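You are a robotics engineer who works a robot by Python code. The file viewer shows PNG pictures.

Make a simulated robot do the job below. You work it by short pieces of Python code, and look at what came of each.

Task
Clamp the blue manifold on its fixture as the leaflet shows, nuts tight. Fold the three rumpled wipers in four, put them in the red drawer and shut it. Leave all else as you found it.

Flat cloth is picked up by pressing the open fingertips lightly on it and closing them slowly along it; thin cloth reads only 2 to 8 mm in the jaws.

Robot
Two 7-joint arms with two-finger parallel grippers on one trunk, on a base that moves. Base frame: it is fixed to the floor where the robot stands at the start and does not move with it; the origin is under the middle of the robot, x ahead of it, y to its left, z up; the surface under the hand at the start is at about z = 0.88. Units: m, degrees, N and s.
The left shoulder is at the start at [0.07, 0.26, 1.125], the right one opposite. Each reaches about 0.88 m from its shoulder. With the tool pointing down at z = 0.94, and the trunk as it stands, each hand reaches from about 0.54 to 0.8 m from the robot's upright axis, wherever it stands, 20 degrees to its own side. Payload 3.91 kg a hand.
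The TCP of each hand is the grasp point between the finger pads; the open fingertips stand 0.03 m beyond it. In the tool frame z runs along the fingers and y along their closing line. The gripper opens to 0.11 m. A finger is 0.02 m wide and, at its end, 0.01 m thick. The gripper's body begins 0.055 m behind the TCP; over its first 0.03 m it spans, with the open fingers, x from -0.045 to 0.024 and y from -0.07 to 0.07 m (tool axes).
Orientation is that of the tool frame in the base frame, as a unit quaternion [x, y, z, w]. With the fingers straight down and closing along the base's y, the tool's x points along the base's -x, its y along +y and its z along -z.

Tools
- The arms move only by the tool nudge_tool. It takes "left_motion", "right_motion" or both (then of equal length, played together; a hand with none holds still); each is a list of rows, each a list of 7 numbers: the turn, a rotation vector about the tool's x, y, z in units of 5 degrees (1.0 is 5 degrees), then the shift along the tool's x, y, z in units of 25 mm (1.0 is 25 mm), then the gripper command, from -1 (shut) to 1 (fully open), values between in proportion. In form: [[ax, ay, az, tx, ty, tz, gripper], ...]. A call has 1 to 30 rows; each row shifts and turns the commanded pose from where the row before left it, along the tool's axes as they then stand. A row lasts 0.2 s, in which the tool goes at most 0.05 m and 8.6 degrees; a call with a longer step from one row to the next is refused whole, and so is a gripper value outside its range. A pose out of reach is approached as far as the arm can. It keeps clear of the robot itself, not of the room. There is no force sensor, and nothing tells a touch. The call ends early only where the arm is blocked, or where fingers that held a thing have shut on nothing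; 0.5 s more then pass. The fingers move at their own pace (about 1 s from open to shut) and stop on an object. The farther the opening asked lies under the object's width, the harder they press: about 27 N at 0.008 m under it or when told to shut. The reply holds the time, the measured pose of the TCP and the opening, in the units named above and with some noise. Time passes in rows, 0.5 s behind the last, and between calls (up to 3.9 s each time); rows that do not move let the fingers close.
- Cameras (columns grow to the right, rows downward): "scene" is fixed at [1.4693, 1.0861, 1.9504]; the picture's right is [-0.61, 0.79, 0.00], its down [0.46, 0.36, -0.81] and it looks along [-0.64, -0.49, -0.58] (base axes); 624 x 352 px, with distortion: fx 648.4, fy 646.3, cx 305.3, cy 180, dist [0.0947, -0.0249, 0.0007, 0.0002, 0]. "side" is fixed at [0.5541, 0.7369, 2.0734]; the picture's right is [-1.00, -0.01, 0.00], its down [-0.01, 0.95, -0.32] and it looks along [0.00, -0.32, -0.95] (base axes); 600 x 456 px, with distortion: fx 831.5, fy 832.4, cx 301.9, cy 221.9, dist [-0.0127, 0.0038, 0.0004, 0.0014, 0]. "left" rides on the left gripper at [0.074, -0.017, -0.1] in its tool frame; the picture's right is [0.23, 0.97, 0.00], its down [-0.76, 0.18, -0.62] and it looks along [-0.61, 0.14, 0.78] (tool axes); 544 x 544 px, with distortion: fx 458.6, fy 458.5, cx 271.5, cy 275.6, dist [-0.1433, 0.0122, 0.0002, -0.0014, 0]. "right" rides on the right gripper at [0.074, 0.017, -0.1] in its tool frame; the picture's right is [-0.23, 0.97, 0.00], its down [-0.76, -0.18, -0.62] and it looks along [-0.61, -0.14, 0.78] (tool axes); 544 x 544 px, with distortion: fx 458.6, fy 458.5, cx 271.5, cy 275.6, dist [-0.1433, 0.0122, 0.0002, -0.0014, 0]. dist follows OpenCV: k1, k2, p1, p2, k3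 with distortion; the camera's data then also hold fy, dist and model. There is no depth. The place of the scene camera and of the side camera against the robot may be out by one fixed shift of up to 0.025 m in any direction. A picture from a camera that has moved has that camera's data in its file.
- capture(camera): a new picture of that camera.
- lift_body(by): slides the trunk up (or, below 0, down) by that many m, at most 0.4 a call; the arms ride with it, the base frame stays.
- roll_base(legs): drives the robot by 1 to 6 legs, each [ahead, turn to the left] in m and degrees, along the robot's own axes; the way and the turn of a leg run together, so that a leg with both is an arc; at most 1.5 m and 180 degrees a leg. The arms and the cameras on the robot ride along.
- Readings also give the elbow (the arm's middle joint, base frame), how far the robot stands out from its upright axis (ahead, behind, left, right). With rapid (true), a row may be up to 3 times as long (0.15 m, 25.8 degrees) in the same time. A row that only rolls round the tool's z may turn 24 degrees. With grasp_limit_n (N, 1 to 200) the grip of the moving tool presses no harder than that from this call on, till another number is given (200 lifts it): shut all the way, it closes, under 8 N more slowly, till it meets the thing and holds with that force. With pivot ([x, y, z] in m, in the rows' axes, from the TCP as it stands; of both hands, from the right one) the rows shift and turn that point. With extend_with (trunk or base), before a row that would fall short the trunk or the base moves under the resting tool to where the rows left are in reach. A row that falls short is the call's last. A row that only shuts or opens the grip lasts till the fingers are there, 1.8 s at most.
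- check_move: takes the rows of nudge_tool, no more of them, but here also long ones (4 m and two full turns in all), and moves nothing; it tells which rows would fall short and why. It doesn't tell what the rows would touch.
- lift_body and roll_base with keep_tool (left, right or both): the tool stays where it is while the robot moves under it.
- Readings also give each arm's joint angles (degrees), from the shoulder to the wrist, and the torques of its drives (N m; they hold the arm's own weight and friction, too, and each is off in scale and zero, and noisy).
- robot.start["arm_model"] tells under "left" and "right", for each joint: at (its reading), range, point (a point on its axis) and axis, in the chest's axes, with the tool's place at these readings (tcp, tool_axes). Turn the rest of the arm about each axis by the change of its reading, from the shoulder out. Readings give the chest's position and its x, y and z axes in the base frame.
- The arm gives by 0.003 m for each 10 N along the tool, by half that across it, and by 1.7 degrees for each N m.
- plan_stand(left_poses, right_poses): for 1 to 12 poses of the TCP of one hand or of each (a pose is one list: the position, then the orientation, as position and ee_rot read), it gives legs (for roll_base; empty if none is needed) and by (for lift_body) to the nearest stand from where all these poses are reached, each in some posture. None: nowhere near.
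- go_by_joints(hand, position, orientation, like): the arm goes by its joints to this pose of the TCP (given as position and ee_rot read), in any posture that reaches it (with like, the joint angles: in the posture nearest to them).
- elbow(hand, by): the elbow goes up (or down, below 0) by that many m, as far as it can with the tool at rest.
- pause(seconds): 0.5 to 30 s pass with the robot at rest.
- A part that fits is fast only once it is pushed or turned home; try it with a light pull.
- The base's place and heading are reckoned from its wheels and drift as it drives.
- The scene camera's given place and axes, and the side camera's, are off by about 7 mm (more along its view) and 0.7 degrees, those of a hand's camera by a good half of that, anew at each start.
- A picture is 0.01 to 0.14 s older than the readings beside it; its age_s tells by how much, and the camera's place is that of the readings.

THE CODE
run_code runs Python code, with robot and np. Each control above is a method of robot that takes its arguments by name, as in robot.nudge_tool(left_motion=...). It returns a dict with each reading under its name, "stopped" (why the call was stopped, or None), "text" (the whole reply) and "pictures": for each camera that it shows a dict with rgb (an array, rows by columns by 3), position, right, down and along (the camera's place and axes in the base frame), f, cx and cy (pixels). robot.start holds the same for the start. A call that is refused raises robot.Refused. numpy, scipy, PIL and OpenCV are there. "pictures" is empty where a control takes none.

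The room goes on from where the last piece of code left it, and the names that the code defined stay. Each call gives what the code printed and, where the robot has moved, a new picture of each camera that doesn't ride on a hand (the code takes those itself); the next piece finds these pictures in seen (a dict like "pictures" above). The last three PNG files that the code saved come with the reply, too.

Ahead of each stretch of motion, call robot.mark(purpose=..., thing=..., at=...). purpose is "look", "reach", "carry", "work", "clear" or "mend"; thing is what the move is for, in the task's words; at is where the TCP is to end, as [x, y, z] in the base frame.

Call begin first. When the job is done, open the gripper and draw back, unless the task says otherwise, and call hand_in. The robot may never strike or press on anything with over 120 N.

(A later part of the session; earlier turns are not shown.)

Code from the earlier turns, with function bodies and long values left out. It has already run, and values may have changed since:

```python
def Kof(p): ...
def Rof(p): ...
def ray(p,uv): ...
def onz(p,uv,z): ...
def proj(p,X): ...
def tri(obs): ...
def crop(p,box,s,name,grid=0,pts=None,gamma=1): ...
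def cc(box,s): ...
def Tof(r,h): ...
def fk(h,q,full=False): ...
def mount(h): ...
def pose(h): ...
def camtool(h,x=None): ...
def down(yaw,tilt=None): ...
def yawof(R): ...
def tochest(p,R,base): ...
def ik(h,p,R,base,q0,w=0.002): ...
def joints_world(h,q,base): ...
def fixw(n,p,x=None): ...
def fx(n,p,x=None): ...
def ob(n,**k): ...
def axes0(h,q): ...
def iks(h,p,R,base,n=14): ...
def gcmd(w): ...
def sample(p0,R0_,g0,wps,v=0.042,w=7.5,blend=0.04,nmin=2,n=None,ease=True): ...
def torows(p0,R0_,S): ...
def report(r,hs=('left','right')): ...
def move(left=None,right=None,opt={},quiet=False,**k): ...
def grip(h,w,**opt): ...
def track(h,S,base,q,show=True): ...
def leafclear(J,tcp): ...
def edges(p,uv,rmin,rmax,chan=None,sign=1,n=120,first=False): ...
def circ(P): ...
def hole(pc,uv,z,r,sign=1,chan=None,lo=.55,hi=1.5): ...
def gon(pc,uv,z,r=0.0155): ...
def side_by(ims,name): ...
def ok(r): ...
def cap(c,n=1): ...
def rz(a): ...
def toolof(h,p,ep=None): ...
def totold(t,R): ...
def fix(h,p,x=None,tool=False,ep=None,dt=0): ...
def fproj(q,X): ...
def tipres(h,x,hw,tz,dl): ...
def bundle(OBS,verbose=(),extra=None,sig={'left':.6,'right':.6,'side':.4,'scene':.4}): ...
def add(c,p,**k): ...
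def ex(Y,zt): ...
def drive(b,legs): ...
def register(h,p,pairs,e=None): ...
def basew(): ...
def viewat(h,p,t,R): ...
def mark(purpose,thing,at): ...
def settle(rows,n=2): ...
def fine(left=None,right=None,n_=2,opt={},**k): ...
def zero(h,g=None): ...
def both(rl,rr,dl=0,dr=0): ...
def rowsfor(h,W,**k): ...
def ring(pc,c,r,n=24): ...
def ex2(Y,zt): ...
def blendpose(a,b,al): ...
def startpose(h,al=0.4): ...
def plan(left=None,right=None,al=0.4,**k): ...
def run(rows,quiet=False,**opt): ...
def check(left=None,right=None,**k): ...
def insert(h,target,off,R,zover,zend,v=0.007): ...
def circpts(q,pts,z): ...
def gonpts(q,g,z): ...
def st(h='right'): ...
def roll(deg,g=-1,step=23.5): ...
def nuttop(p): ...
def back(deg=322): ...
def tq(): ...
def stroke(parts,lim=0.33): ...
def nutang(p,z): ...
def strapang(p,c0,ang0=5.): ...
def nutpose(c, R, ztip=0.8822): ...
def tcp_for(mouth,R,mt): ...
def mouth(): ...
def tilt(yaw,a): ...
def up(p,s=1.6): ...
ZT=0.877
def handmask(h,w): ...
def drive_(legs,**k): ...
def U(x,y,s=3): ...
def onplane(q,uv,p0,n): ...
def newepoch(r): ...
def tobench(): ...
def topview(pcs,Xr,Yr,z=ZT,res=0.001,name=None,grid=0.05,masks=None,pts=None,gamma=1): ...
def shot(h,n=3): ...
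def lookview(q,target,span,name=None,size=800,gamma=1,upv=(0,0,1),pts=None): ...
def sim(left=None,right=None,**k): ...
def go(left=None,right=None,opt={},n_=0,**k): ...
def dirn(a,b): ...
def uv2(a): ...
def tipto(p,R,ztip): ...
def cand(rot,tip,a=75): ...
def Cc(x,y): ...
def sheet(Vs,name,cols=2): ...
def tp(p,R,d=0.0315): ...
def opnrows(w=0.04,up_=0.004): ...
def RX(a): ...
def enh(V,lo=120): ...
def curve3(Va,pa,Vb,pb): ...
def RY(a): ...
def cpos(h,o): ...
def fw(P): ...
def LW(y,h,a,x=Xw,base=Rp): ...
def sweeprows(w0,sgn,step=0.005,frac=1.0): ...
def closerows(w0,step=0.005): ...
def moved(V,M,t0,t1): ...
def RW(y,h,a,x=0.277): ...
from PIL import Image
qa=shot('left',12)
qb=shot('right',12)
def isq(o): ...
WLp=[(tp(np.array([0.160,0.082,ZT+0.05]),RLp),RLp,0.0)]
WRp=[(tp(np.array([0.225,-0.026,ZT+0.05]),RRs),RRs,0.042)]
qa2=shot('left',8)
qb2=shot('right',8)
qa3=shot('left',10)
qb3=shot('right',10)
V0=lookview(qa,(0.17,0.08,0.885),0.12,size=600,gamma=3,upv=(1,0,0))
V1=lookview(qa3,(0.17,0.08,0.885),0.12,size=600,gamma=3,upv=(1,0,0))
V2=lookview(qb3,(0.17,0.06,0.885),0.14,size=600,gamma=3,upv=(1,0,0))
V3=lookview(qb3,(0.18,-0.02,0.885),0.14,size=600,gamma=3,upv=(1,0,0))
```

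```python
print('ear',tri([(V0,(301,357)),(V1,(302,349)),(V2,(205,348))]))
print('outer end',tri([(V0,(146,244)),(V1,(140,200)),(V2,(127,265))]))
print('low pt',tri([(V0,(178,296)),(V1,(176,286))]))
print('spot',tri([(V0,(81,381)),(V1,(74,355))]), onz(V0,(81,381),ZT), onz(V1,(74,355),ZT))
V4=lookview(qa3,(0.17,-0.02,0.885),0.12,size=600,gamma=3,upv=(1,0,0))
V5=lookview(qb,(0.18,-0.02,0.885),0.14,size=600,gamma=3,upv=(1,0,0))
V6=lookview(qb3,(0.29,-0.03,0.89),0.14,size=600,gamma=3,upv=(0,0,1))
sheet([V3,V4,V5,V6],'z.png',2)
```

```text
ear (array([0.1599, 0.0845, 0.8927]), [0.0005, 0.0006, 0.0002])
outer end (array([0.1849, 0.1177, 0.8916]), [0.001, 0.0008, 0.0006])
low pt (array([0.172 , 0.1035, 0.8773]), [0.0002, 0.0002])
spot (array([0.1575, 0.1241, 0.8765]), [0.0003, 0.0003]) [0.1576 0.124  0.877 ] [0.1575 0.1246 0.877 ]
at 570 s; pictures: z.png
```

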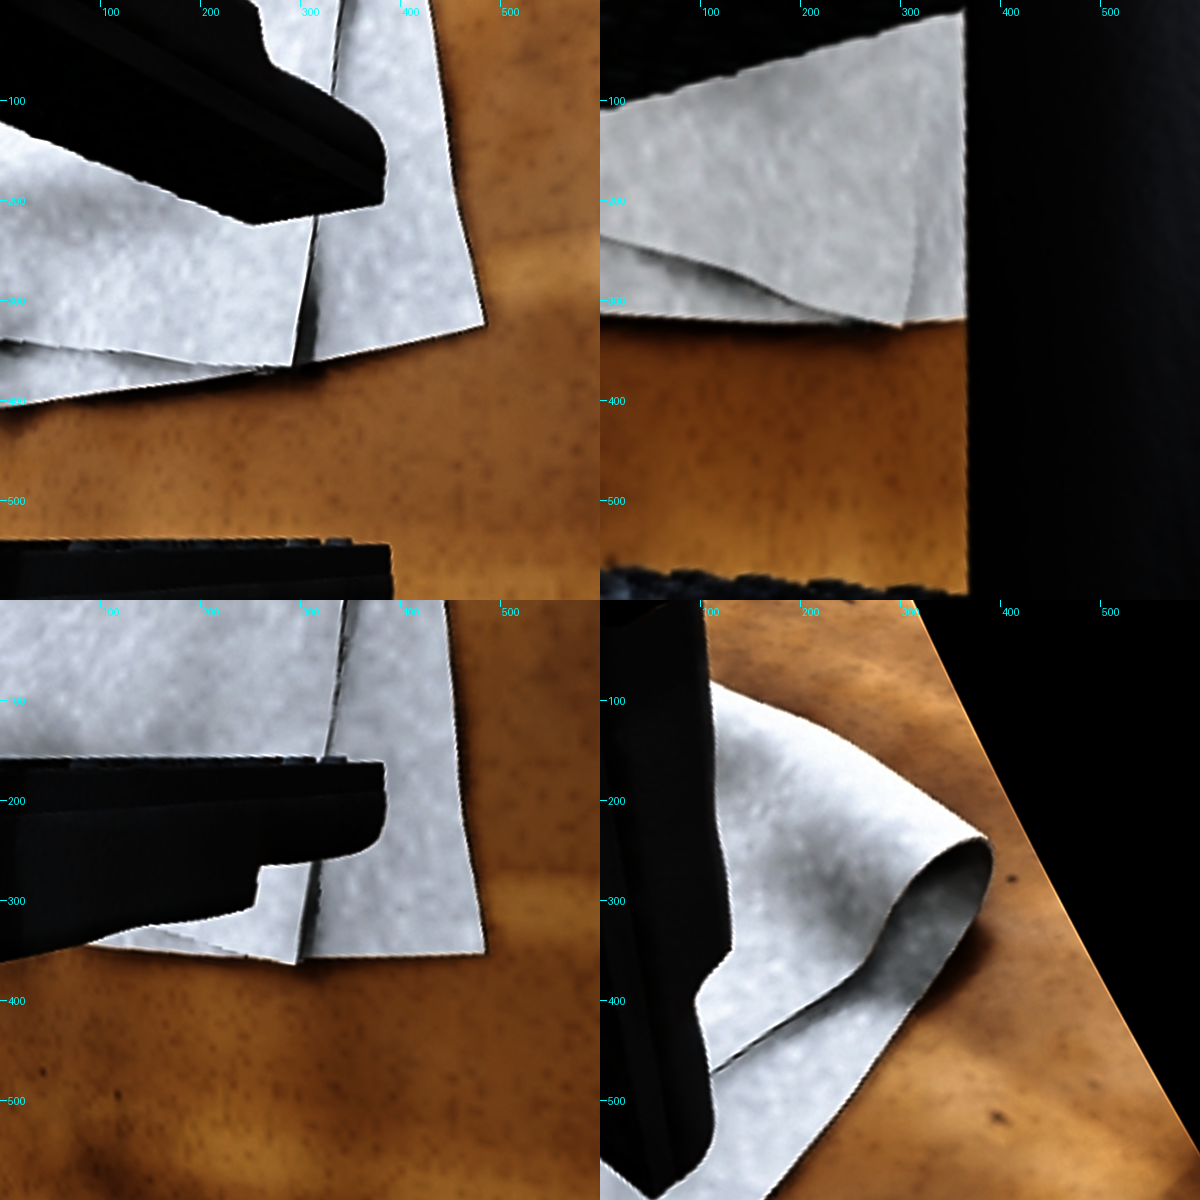

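```python
print('L4c',tri([(V3,(293,367)),(V4,(302,326)),(V5,(297,364))]),'L3c',tri([(V3,(484,324)),(V5,(485,352))]))
RLp=tilt(-90,22); RRs=RX(-2)@down(179.5)
pinxy=(0.162,0.060)
yin=-0.001; wR=0.034
WLp=[(tipto((pinxy[0],pinxy[1]+0.005),RLp,0.915),RLp,0.0),(tipto(pinxy,RLp,0.895),RLp,0.0)]
WRp=[(tp(np.array([0.212,yin-wR/2,0.92]),RRs),RRs,wR),(tp(np.array([0.212,yin-wR/2,0.897]),RRs),RRs,wR)]
mark('mend','white wiper',WRp[-1][0])
go(WLp,WRp)
qa4=shot('left',8); qb4=shot('right',8)
Image.fromarray(np.hstack([np.array(qa4['rgb']).astype(np.uint8),np.array(qb4['rgb']).astype(np.uint8)])).save('hands.png')
V0=lookview(qa4,(0.17,0.06,0.885),0.12,size=600,gamma=3,upv=(0,0,1))
V1=lookview(qb4,(0.2,-0.02,0.885),0.14,size=600,gamma=3,upv=(0,0,1))
sheet([V0,V1],'z.png',2)
```

```text
L4c (array([ 0.1646, -0.0193,  0.886 ]), [0.0006, 0.0001, 0.0006]) L3c (array([ 0.1709, -0.0638,  0.8788]), [0.0003, 0.0003])
t 573.9 stopped: None base [1.4232, 0.7988, -83.9] chest z 1.2779
  left [0.1606 0.0706 0.9282] yaw -90.1 z [-0.002 -0.373 -0.928] w 0.0 q [90.1, 32.3, -116.8, 128.3, -45.4, -15.7, 85.8] tq [16.86, -0.64, 5.17, 1.09, 0.59, 0.01, -0.09] elb [1.904, 0.439, 1.264]
  right [ 0.2099 -0.0171  0.929 ] yaw 179.4 z [ 0.002 -0.035 -0.999] w 0.0339 q [100.1, -12.2, -122.3, 96.4, -56.7, 6.8, 18.5] tq [19.59, -0.92, 5.9, -0.52, -0.08, -0.12, 0.18] elb [1.317, 0.348, 1.325]
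at 574 s; pictures: scene, side, hands.png, z.png
```

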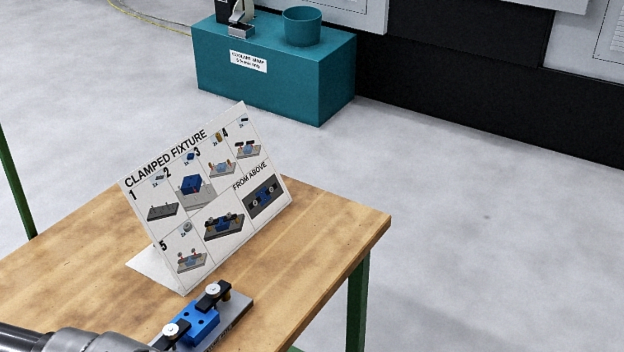

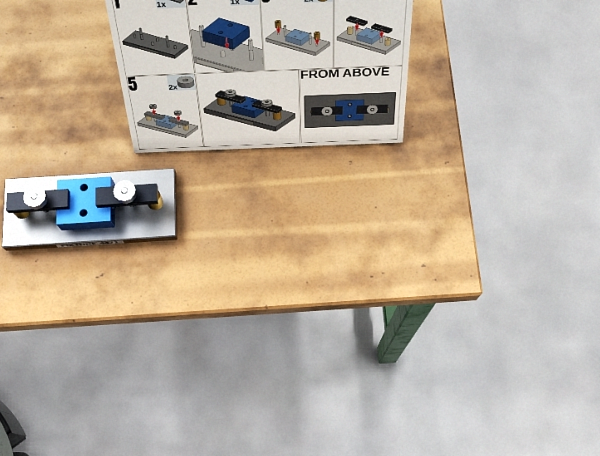

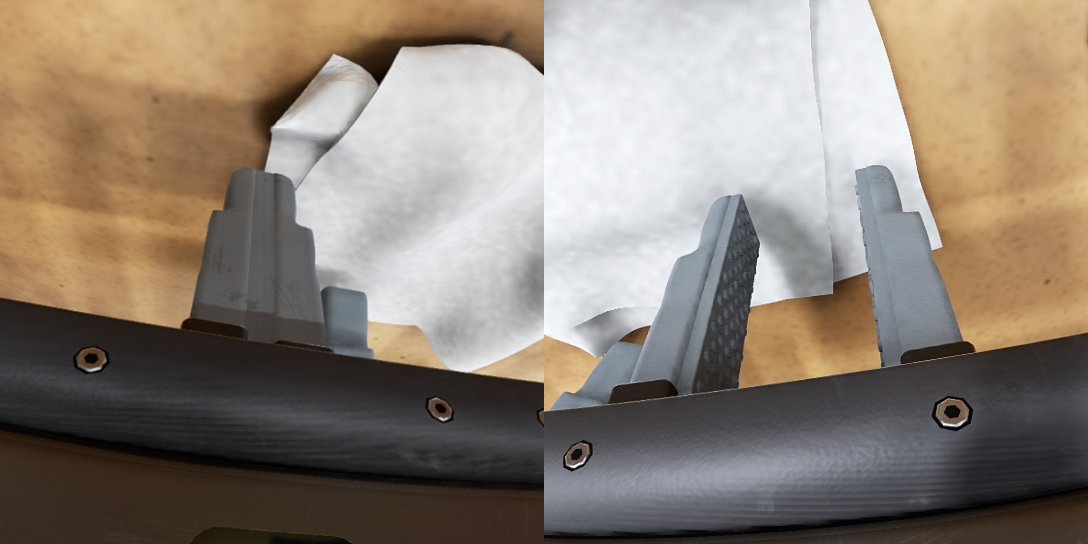

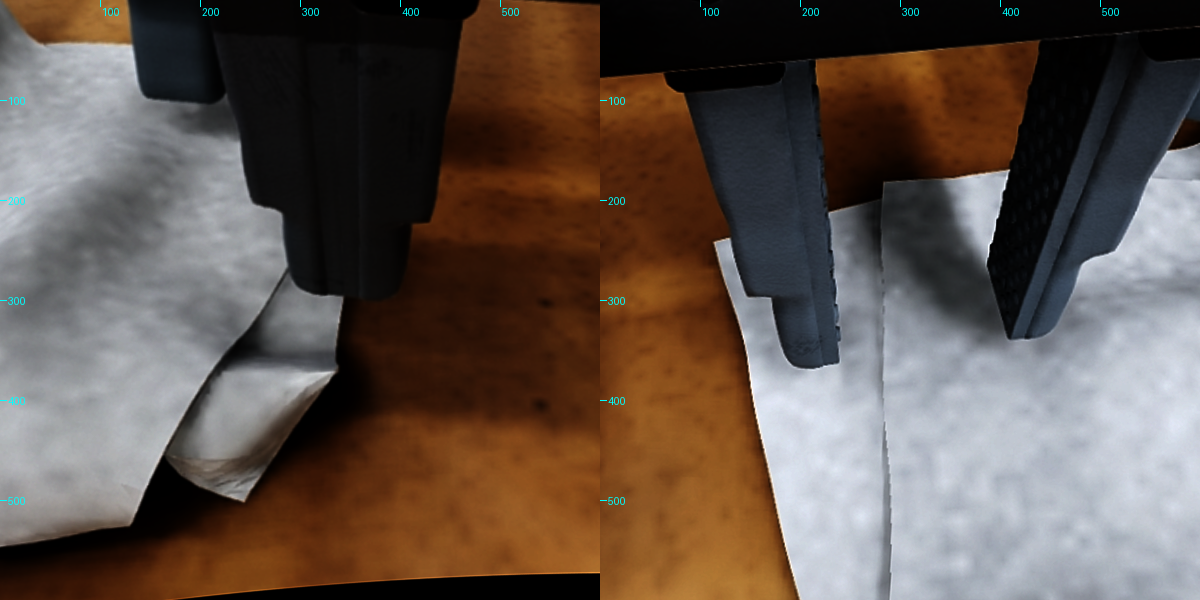

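```python
pinxy=(0.1655,0.060)
WLp=[(tipto(pinxy,RLp,0.8785),RLp,0.0)]
WRp=[(tp(np.array([0.212,yin-wR/2,0.8835]),RRs),RRs,wR)]
go(WLp,WRp,v=0.008)
st('left'); st('right')
qa4=shot('left',8); qb4=shot('right',8)
V0=lookview(qa4,(0.17,0.06,0.885),0.12,size=600,gamma=3,upv=(0,0,1))
V1=lookview(qb4,(0.2,-0.02,0.885),0.14,size=600,gamma=3,upv=(0,0,1))
sheet([V0,V1],'z.png',2)
```

```text
t 575.1 stopped: None base [1.4232, 0.7988, -83.9] chest z 1.2796
  left [0.1645 0.0714 0.9137] yaw -90.2 z [-0.001 -0.374 -0.927] w 0.0 q [88.5, 32.0, -118.4, 125.8, -43.3, -16.2, 82.9] tq [14.74, -1.37, 4.11, 0.46, 0.37, -0.18, -0.07] elb [1.902, 0.439, 1.256]
  right [ 0.2103 -0.017   0.9158] yaw 179.4 z [ 0.004 -0.035 -0.999] w 0.0339 q [97.1, -12.0, -121.9, 94.6, -58.2, 4.9, 16.9] tq [18.84, -0.69, 6.19, -1.01, 0.05, -0.14, 0.05] elb [1.316, 0.346, 1.309]
  meas z 0.9137 cmd z 0.9113  xy err [-0.001  -0.0004]  yaw lag -0.2
  meas z 0.9158 cmd z 0.9150  xy err [-0.0017 -0.0001]  yaw lag -0.1
at 575 s; pictures: scene, side, z.png
```

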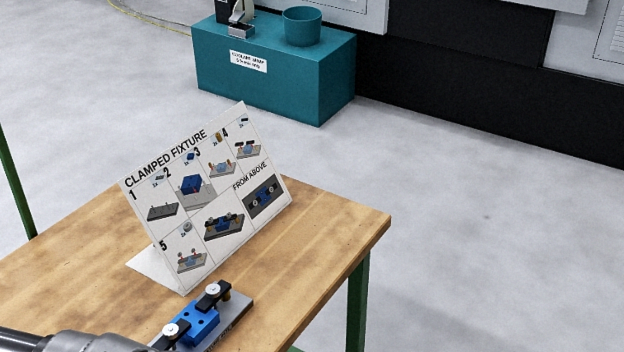

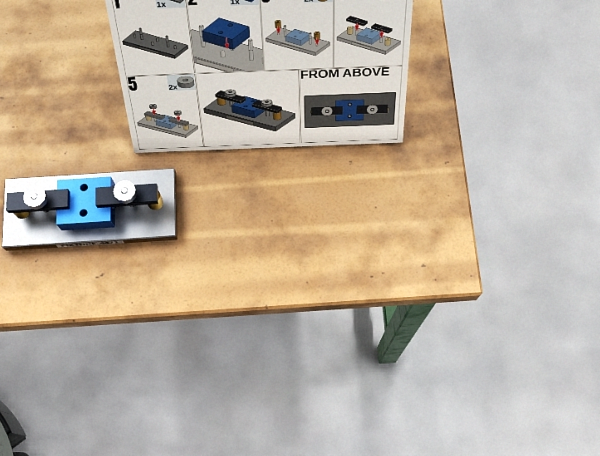

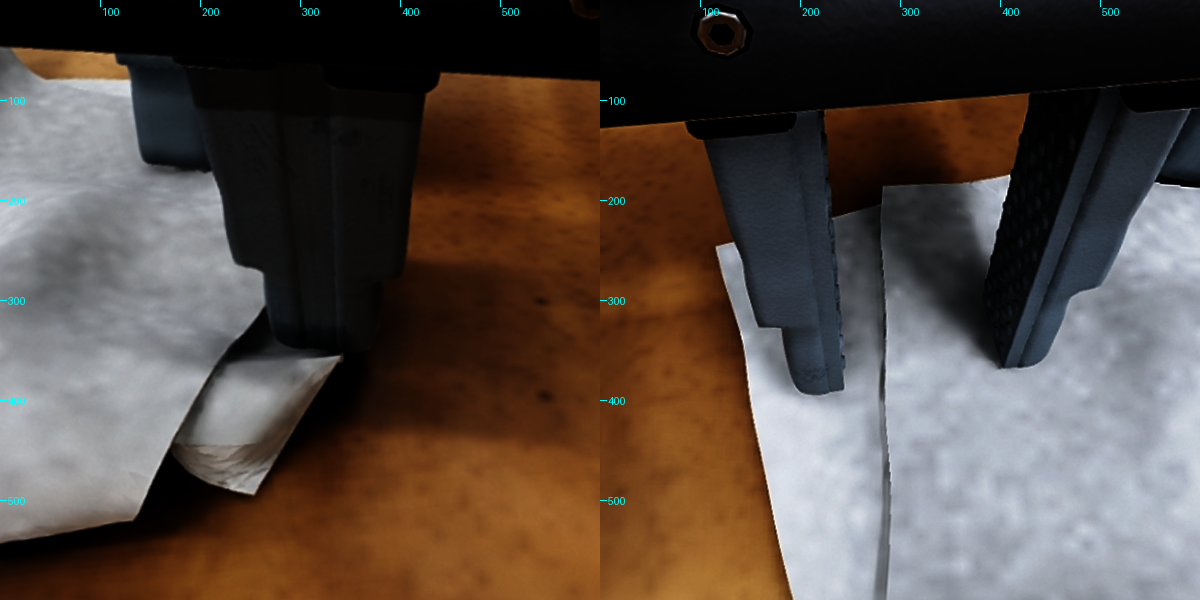

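```python
WRp=[(tp(np.array([0.212,yin-wR/2-0.002,0.8822]),RRs),RRs,wR),(tp(np.array([0.212,yin-wR/2-0.024,0.8815]),RRs),RRs,wR)]
mark('mend','white wiper',WRp[-1][0])
go(None,WRp,v=0.006,blend=0.003,al=0)
st('left'); st('right')
qa4=shot('left',8); qb4=shot('right',8)
V0=lookview(qa4,(0.17,0.06,0.885),0.12,size=600,gamma=3,upv=(0,0,1))
V1=lookview(qb4,(0.2,-0.02,0.885),0.14,size=600,gamma=3,upv=(0,0,1))
sheet([V0,V1],'z.png',2)
topview([qb4],(0.13,0.30),(-0.10,0.06),z=0.882,res=0.0003,name='wr.png',grid=0.02,gamma=3)
```

```text
t 576.7 stopped: None base [1.4232, 0.7988, -83.9] chest z 1.2795
  right [ 0.2105 -0.0405  0.915 ] yaw 179.4 z [ 0.004 -0.03  -1.   ] w 0.0342 q [97.3, -8.4, -122.2, 98.6, -57.7, 2.8, 16.7] tq [18.89, -0.16, 4.17, 0.19, -0.52, -0.02, 0.11] elb [1.294, 0.338, 1.31]
  meas z 0.9137 cmd z 0.9113  xy err [-0.0011 -0.0005]  yaw lag -0.2
  meas z 0.9150 cmd z 0.9130  xy err [-0.0015  0.0004]  yaw lag -0.1
at 577 s; pictures: scene, side, z.png, wr.png
```

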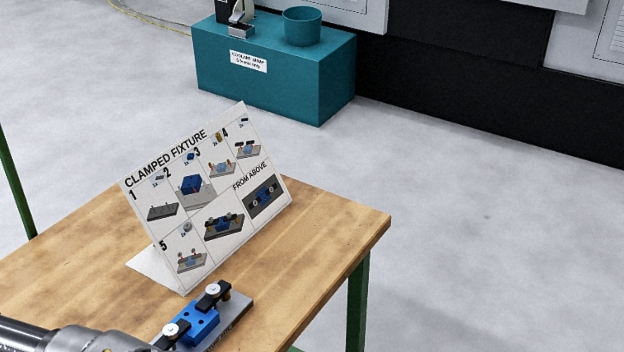

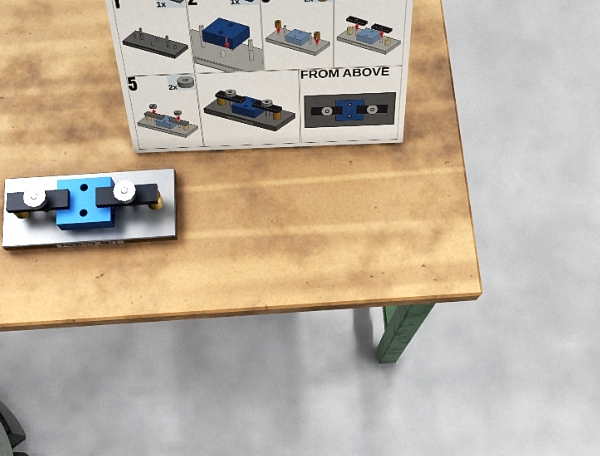

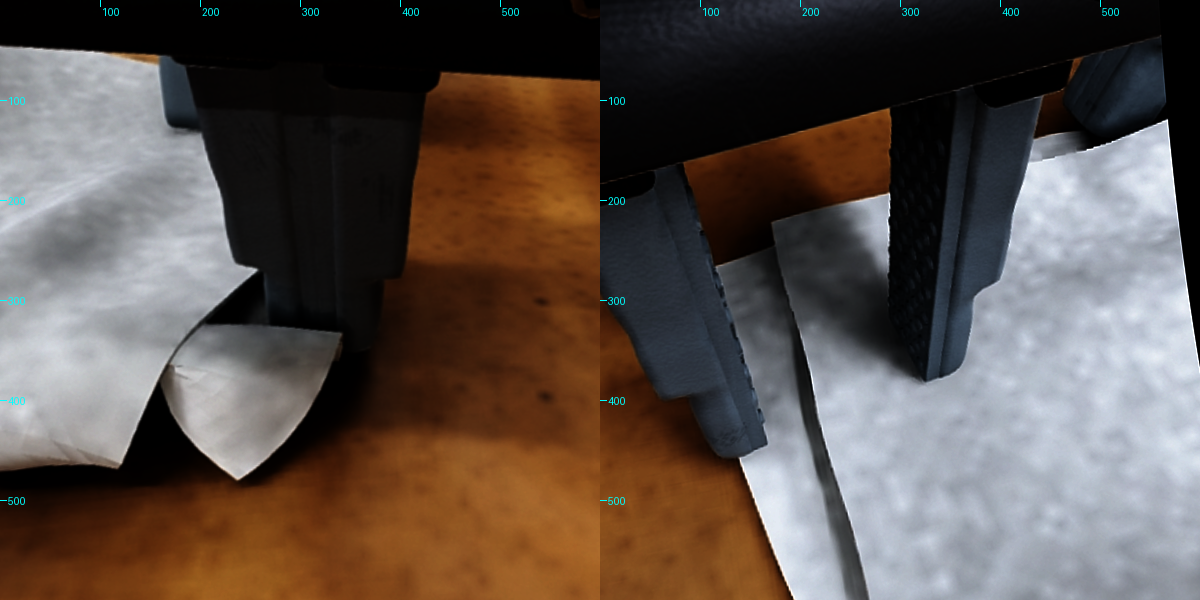

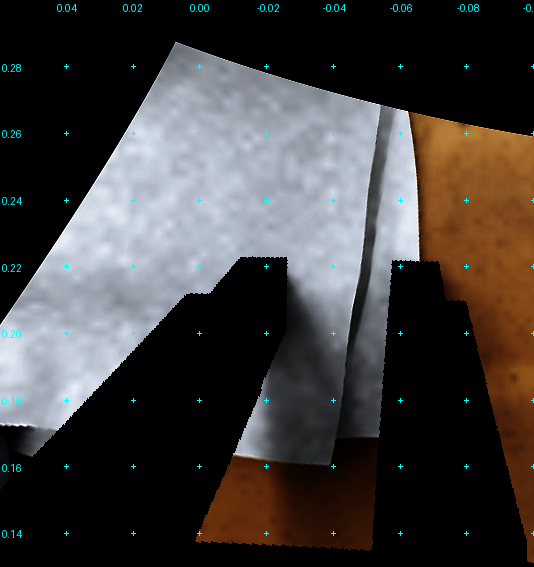

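```python
WRp=[(tp(np.array([0.212,yin-wR/2-0.042,0.8812]),RRs),RRs,wR)]
go(None,WRp,v=0.006,al=0)
st('left'); st('right')
qa4=shot('left',8); qb4=shot('right',8)
V0=lookview(qa4,(0.19,0.06,0.885),0.16,size=600,gamma=3,upv=(0,0,1))
V1=lookview(qb4,(0.2,-0.04,0.885),0.14,size=600,gamma=3,upv=(0,0,1))
sheet([V0,V1],'z.png',2)
topview([qb4],(0.13,0.30),(-0.12,0.04),z=0.882,res=0.0003,name='wr.png',grid=0.02,gamma=3)
```

```text
t 578.1 stopped: None base [1.4232, 0.7988, -83.9] chest z 1.2794
  right [ 0.2104 -0.058   0.9143] yaw 179.4 z [ 0.004 -0.033 -0.999] w 0.0339 q [97.4, -6.1, -122.7, 101.1, -57.6, 1.5, 16.4] tq [19.03, -1.3, 5.01, -0.35, -0.35, -0.02, 0.09] elb [1.278, 0.333, 1.311]
  meas z 0.9137 cmd z 0.9113  xy err [-0.0011 -0.0004]  yaw lag -0.2
  meas z 0.9143 cmd z 0.9127  xy err [-0.0016  0.0009]  yaw lag -0.1
at 578 s; pictures: scene, side, z.png, wr.png
```

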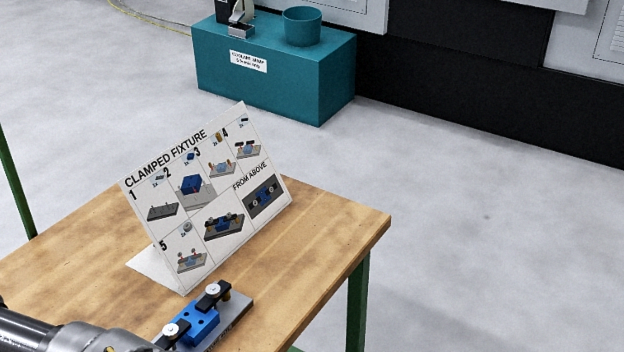

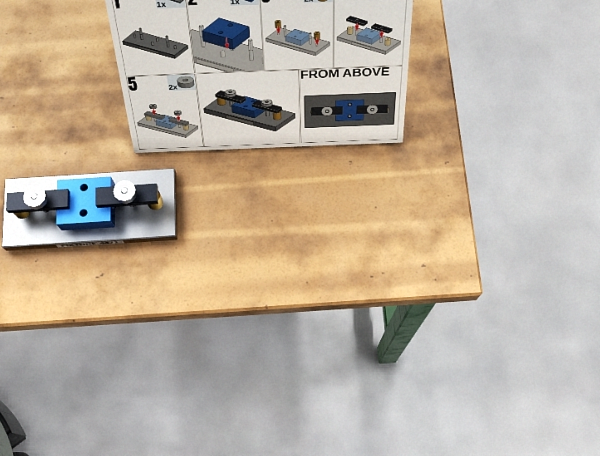

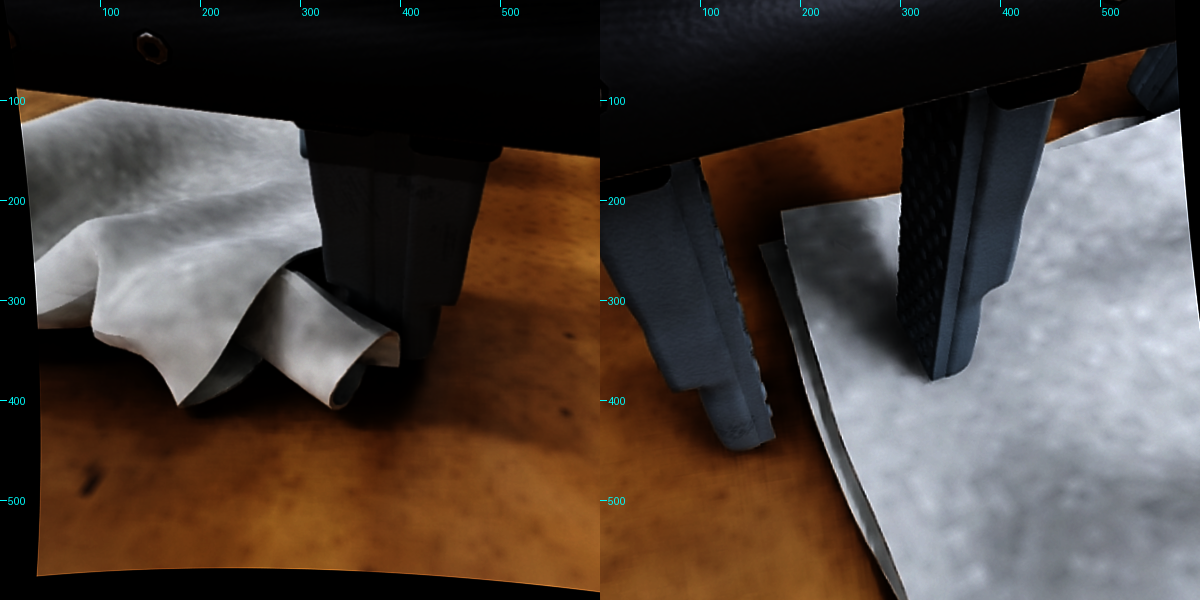

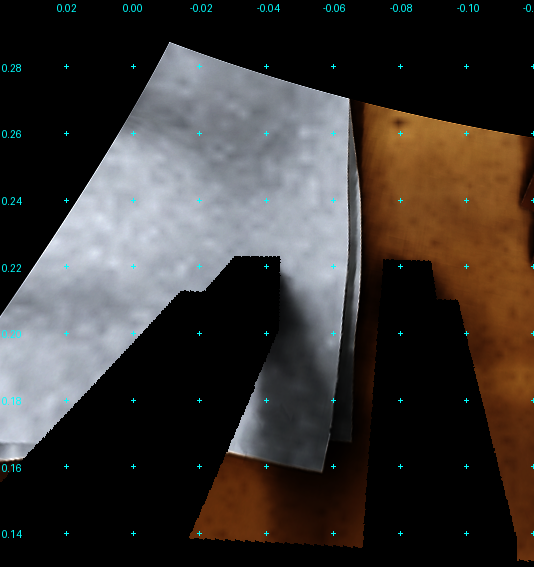

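```python
Rq=RX(3)@down(179.5)
yf=-0.0425   # inner finger face
def pin_(w,z=0.8765): return (tp(np.array([0.212,yf-w/2,z]),Rq),Rq,w)
RLv=tilt(-65,36)
WL=[(tipto((0.16,0.075),RLp,0.93),RLp,0.0),(np.array([0.10,0.31,1.04]),RLv,0.06)]
WR=[pin_(0.034)]
mark('mend','white wiper',pin_(0)[0])
go(WL,WR,al=0)
st('right')
WR=[pin_(0.0)]
rows=plan(None,WR,al=0,n=7,ease=False)
print(np.round(rows['right'],3))
```

```text
t 581.4 stopped: None base [1.4232, 0.7989, -83.9] chest z 1.278
  left [0.0991 0.3105 1.0402] yaw -64.9 z [ 0.253 -0.534 -0.807] w 0.0603 q [109.0, 97.1, -112.2, 141.2, -55.6, 8.7, 70.6] tq [2.66, -6.77, 4.99, -0.37, 1.21, 0.14, -0.1] elb [2.065, 0.808, 1.261]
  right [ 0.2107 -0.0612  0.9116] yaw 179.5 z [ 0.004  0.057 -0.998] w 0.0339 q [96.5, -1.8, -122.1, 104.0, -54.0, -1.9, 14.5] tq [16.82, -1.73, 4.25, 0.39, 0.11, 0.13, 0.13] elb [1.251, 0.326, 1.305]
  meas z 0.9116 cmd z 0.9080  xy err [-0.0013 -0.0001]  yaw lag -0.0
Traceback (most recent call last):
  File "code203", line 12, in <module>
    print(np.round(rows['right'],3))
                   ~~~~^^^^^^^^^
TypeError: tuple indices must be integers or slices, not str
at 581 s; pictures: scene, side
```

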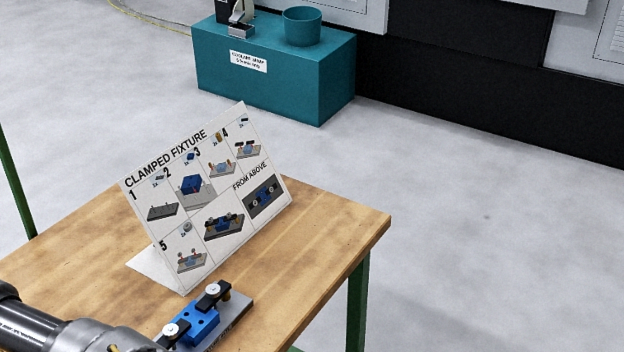

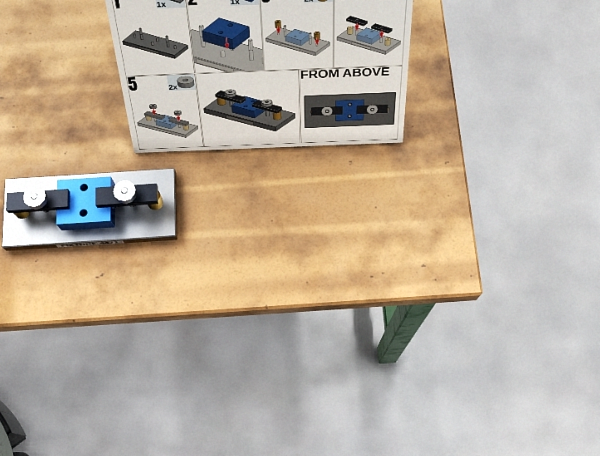

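```python
rows=[list(r) for r in closerows(0.034,0.005)]
print(np.round(rows,3))
wprev=0.034
for r in rows:
    w=(r[6]+1)/2*0.11
    dw=wprev-max(w,0.004); wprev=max(w,0.004)
    r[4]=-(dw/2)*0.8/0.025
run({'right':rows})
st('right')
qa4=shot('left',8); qb4=shot('right',8)
V0=lookview(qa4,(0.23,0.02,0.89),0.26,size=600,gamma=3,upv=(0,0,1))
V1=lookview(qb4,(0.2,-0.04,0.885),0.14,size=600,gamma=3,upv=(0,0,1))
sheet([V0,V1],'z.png',2)
```

```text
[[ 0.     0.     0.     0.     0.     0.012 -0.473]
 [ 0.     0.     0.     0.     0.    -0.012 -0.564]
 [ 0.     0.     0.     0.     0.     0.012 -0.655]
 [ 0.     0.     0.     0.     0.    -0.012 -0.745]
 [ 0.     0.     0.     0.     0.     0.012 -1.   ]
 [ 0.     0.     0.     0.     0.    -0.012 -1.   ]
 [ 0.     0.     0.     0.     0.     0.012 -1.   ]
 [ 0.     0.     0.     0.     0.     0.    -1.   ]]
t 583.0 stopped: None base [1.4232, 0.7988, -83.9] chest z 1.278
  right [ 0.2101 -0.0499  0.9135] yaw 179.3 z [-0.     0.057 -0.998] w 0.0061 q [96.4, -3.3, -121.4, 102.4, -54.5, -0.8, 14.9] tq [15.43, -2.74, 4.06, -0.48, 0.76, -0.39, 0.09] elb [1.261, 0.328, 1.304]
  meas z 0.9135 cmd z 0.9083  xy err [-0.002  -0.0007]  yaw lag -0.2
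at 583 s; pictures: scene, side, z.png
```

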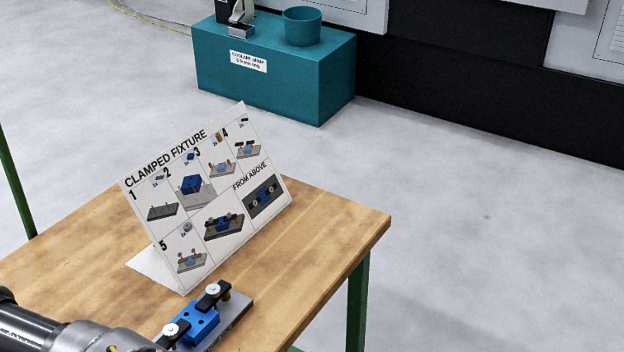

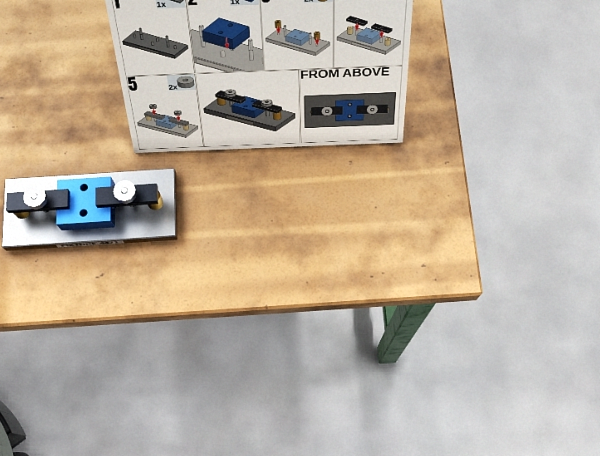

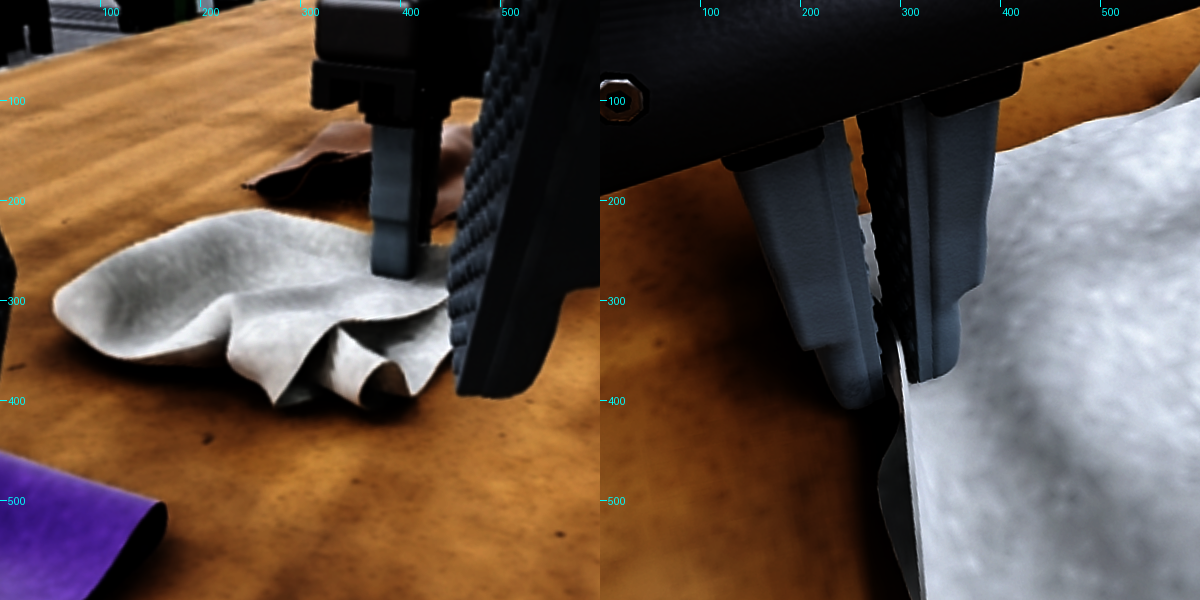

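```python
x=0.212
WR=[RW(-0.044,0.02,3,x),RW(0.03,0.11,0,x),RW(0.085,0.160,-5,x)]
mark('mend','white wiper',WR[-1][0])
go(None,WR,v=0.022,al=0)
qa4=shot('left',8); qb4=shot('right',8)
V0=lookview(qa4,(0.23,0.08,0.94),0.3,size=700,gamma=2.5,upv=(0,0,1))
V1=lookview(qb4,(0.2,0.02,0.885),0.28,size=700,gamma=2.5,upv=(0,0,1))
sheet([V0,V1],'z.png',2)
topview([qb4],(0.10,0.36),(-0.10,0.18),z=0.879,res=0.0004,name='wr.png',grid=0.02,gamma=3)
```

```text
NOT MOVED: right hand would fall short: row 12 (row 12: joint 2, 5 at its end (1 is at the shoulder); short by 0.007 m and 0.0 degrees; no clear posture reaches the last pose from here; it does with the tool turned by [1.0, -15.0, 0.0] degrees about the base axes; with extend_with the robot looks for a place from which the rows are in reach)
at 583 s; pictures: scene, side, z.png, wr.png
```

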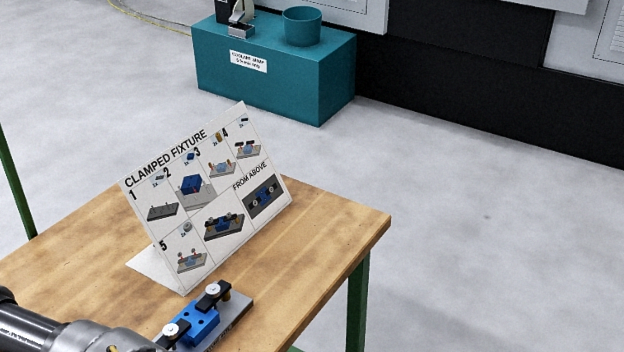

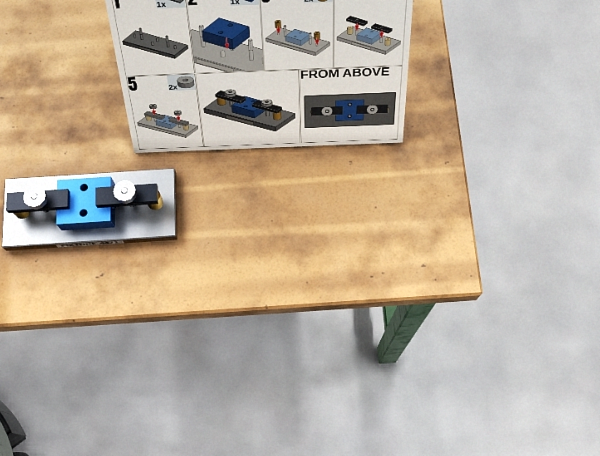

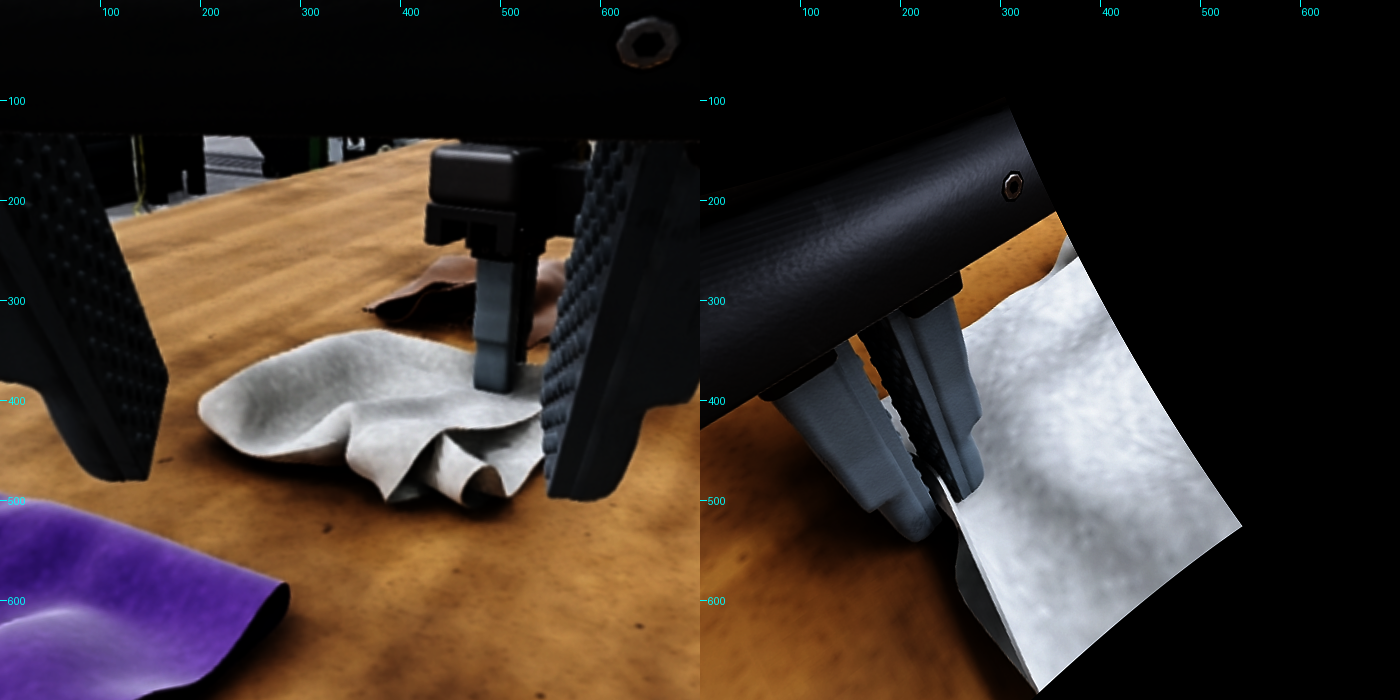

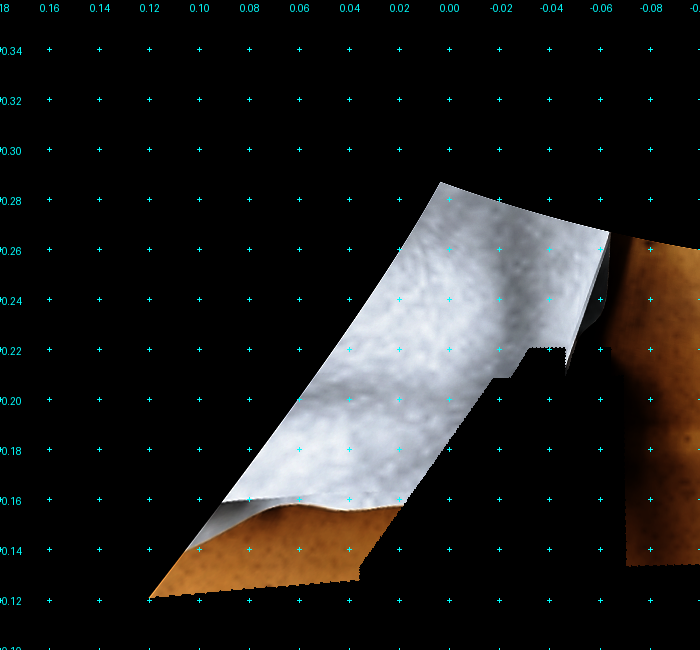

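```python
WR=[RW(-0.044,0.02,4,x),RW(0.03,0.11,16,x),RW(0.088,0.158,25,x)]
sim(None,WR+[RW(0.13,0.135,30,x)])
go(None,WR,v=0.022,al=0)
qa4=shot('left',8); qb4=shot('right',8)
V0=lookview(qa4,(0.23,0.08,0.94),0.3,size=700,gamma=2.5,upv=(0,0,1))
V1=lookview(qb4,(0.2,0.04,0.885),0.28,size=700,gamma=2.5,upv=(0,0,1))
sheet([V0,V1],'z.png',2)
topview([qb4],(0.10,0.36),(-0.10,0.18),z=0.879,res=0.0004,name='wr.png',grid=0.02,gamma=3)
```

```text
right 8 rows; end q [ 100.   -6. -106.   97.  -43.    1.   15.] max err 0.00 elbow [ 0.22 -0.24  1.34]
t 585.7 stopped: None base [1.4232, 0.7988, -83.9] chest z 1.2786
  right [0.2106 0.0754 1.0643] yaw 179.3 z [-0.001  0.425 -0.905] w 0.0026 q [105.4, -2.3, -104.9, 102.9, -47.2, 4.2, 19.7] tq [19.06, 0.97, 7.56, -1.84, 1.04, -0.15, 0.05] elb [1.257, 0.338, 1.371]
at 587 s; pictures: scene, side, z.png, wr.png
```

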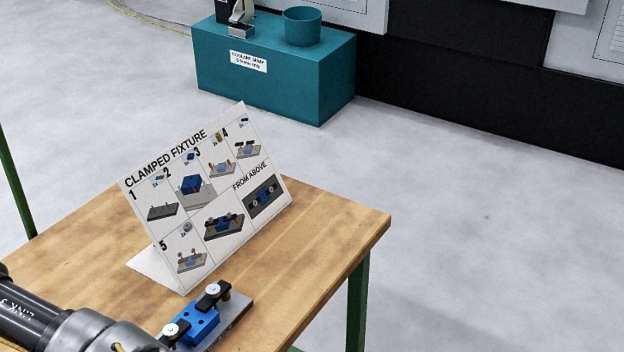

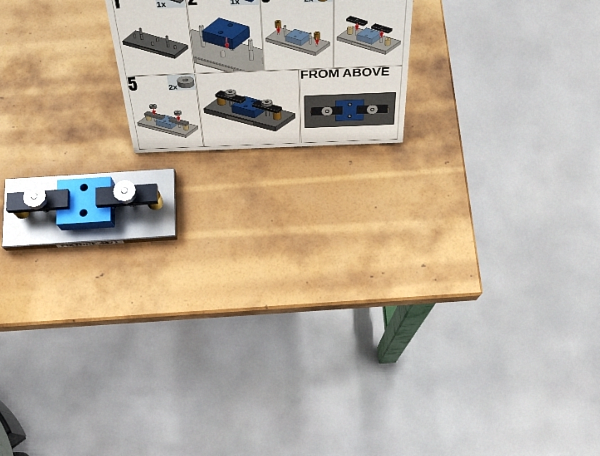

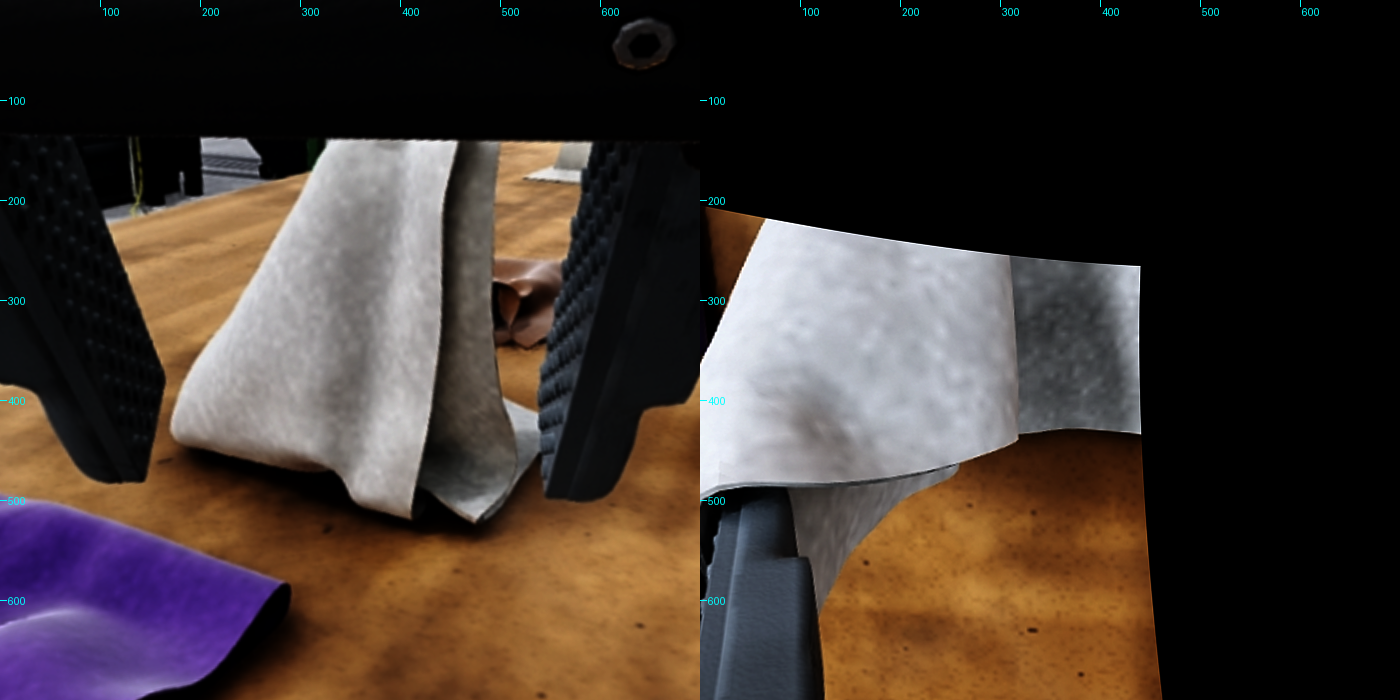

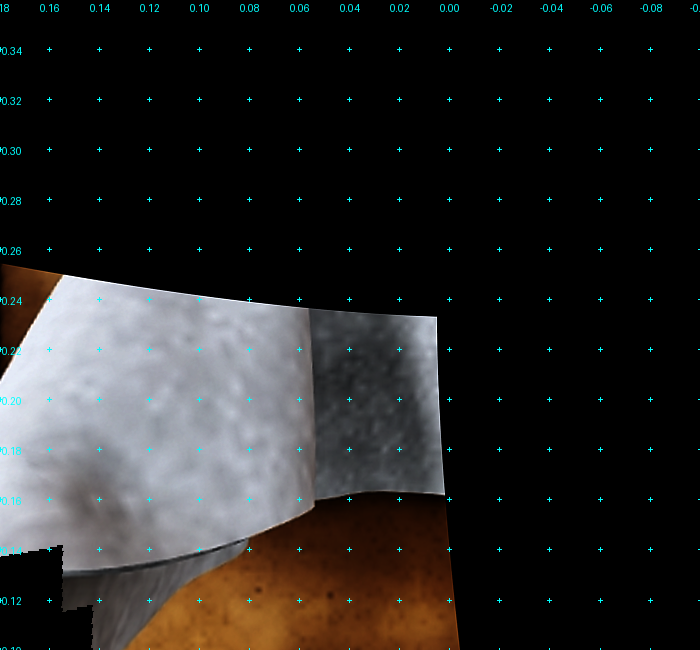

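```python
Image.fromarray(np.hstack([np.array(qa4['rgb']).astype(np.uint8),np.array(qb4['rgb']).astype(np.uint8)])).save('hands.png')
for nm,uv in [('tube corner',(180,443)),('outer near',(415,518)),('inner near',(478,523)),('bottom edge',(503,399)),('b2',(535,415)),('b3',(538,460))]:
    print(nm,onz(V0,uv,0.880))
V2=lookview(qa4,(0.18,0.06,0.89),0.14,size=800,gamma=1.5,upv=(0,0,1),name='z.png')
```

```text
tube corner [0.3182 0.0917 0.88  ]
outer near [0.1878 0.0994 0.88  ]
inner near [0.1637 0.0901 0.88  ]
bottom edge [ 0.2034 -0.0384  0.88  ]
b2 [ 0.1812 -0.0265  0.88  ]
b3 [0.1621 0.0226 0.88  ]
at 587 s; pictures: hands.png, z.png
```

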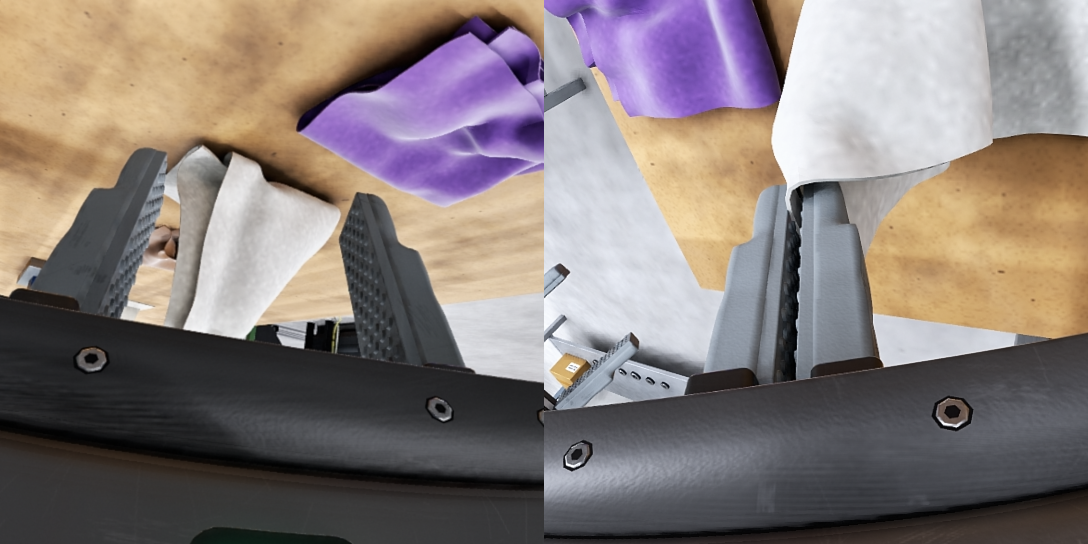

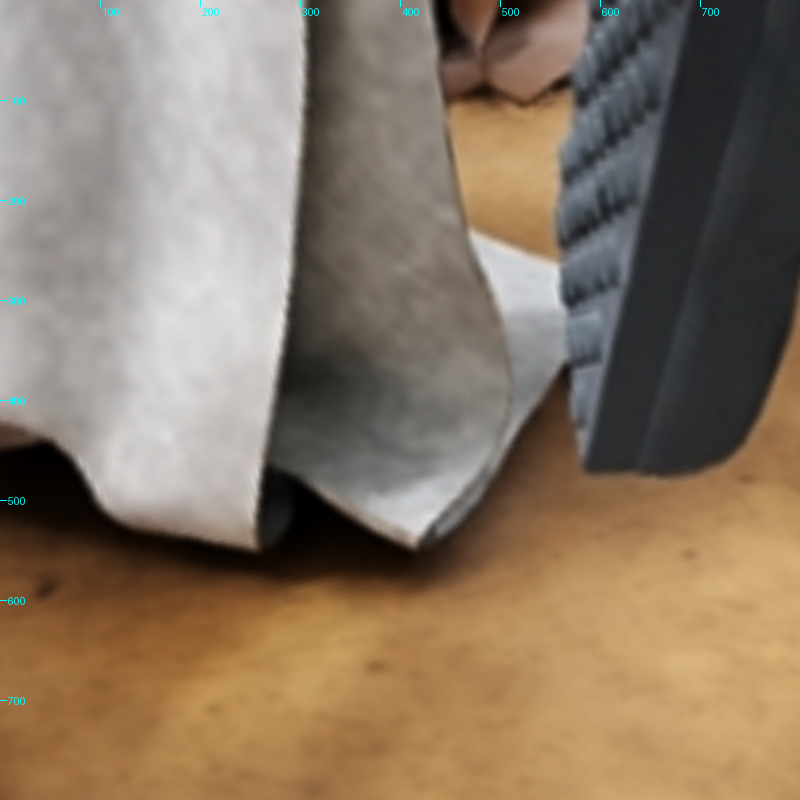

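```python
x=0.214
WR=[RW(0.138,0.142,30,x),RW(0.128,0.130,30,x),RW(0.06,0.075,32,x),RW(-0.018,0.018,32,x)]
mark('work','white wiper',WR[-1][0])
go(None,WR,v=0.018,blend=0.012)
qa4=shot('left',8); qb4=shot('right',8)
V0=lookview(qa4,(0.23,0.04,0.89),0.26,size=700,gamma=2,upv=(0,0,1))
V1=lookview(qb4,(0.2,0.0,0.885),0.2,size=700,gamma=2,upv=(0,0,1))
sheet([V0,V1],'z.png',2)
topview([qb4],(0.10,0.36),(-0.10,0.18),z=0.882,res=0.0004,name='wr.png',grid=0.02,gamma=3)
```

```text
t 590.1 stopped: None base [1.4232, 0.7988, -83.9] chest z 1.2805
  right [ 0.2129 -0.0341  0.9225] yaw 179.6 z [ 0.003  0.532 -0.847] w 0.0026 q [87.8, 15.7, -117.4, 110.3, -31.4, -11.2, -3.3] tq [19.9, -2.43, 7.36, 1.2, 1.13, -0.02, 0.05] elb [1.137, 0.319, 1.252]
at 590 s; pictures: scene, side, z.png, wr.png
```

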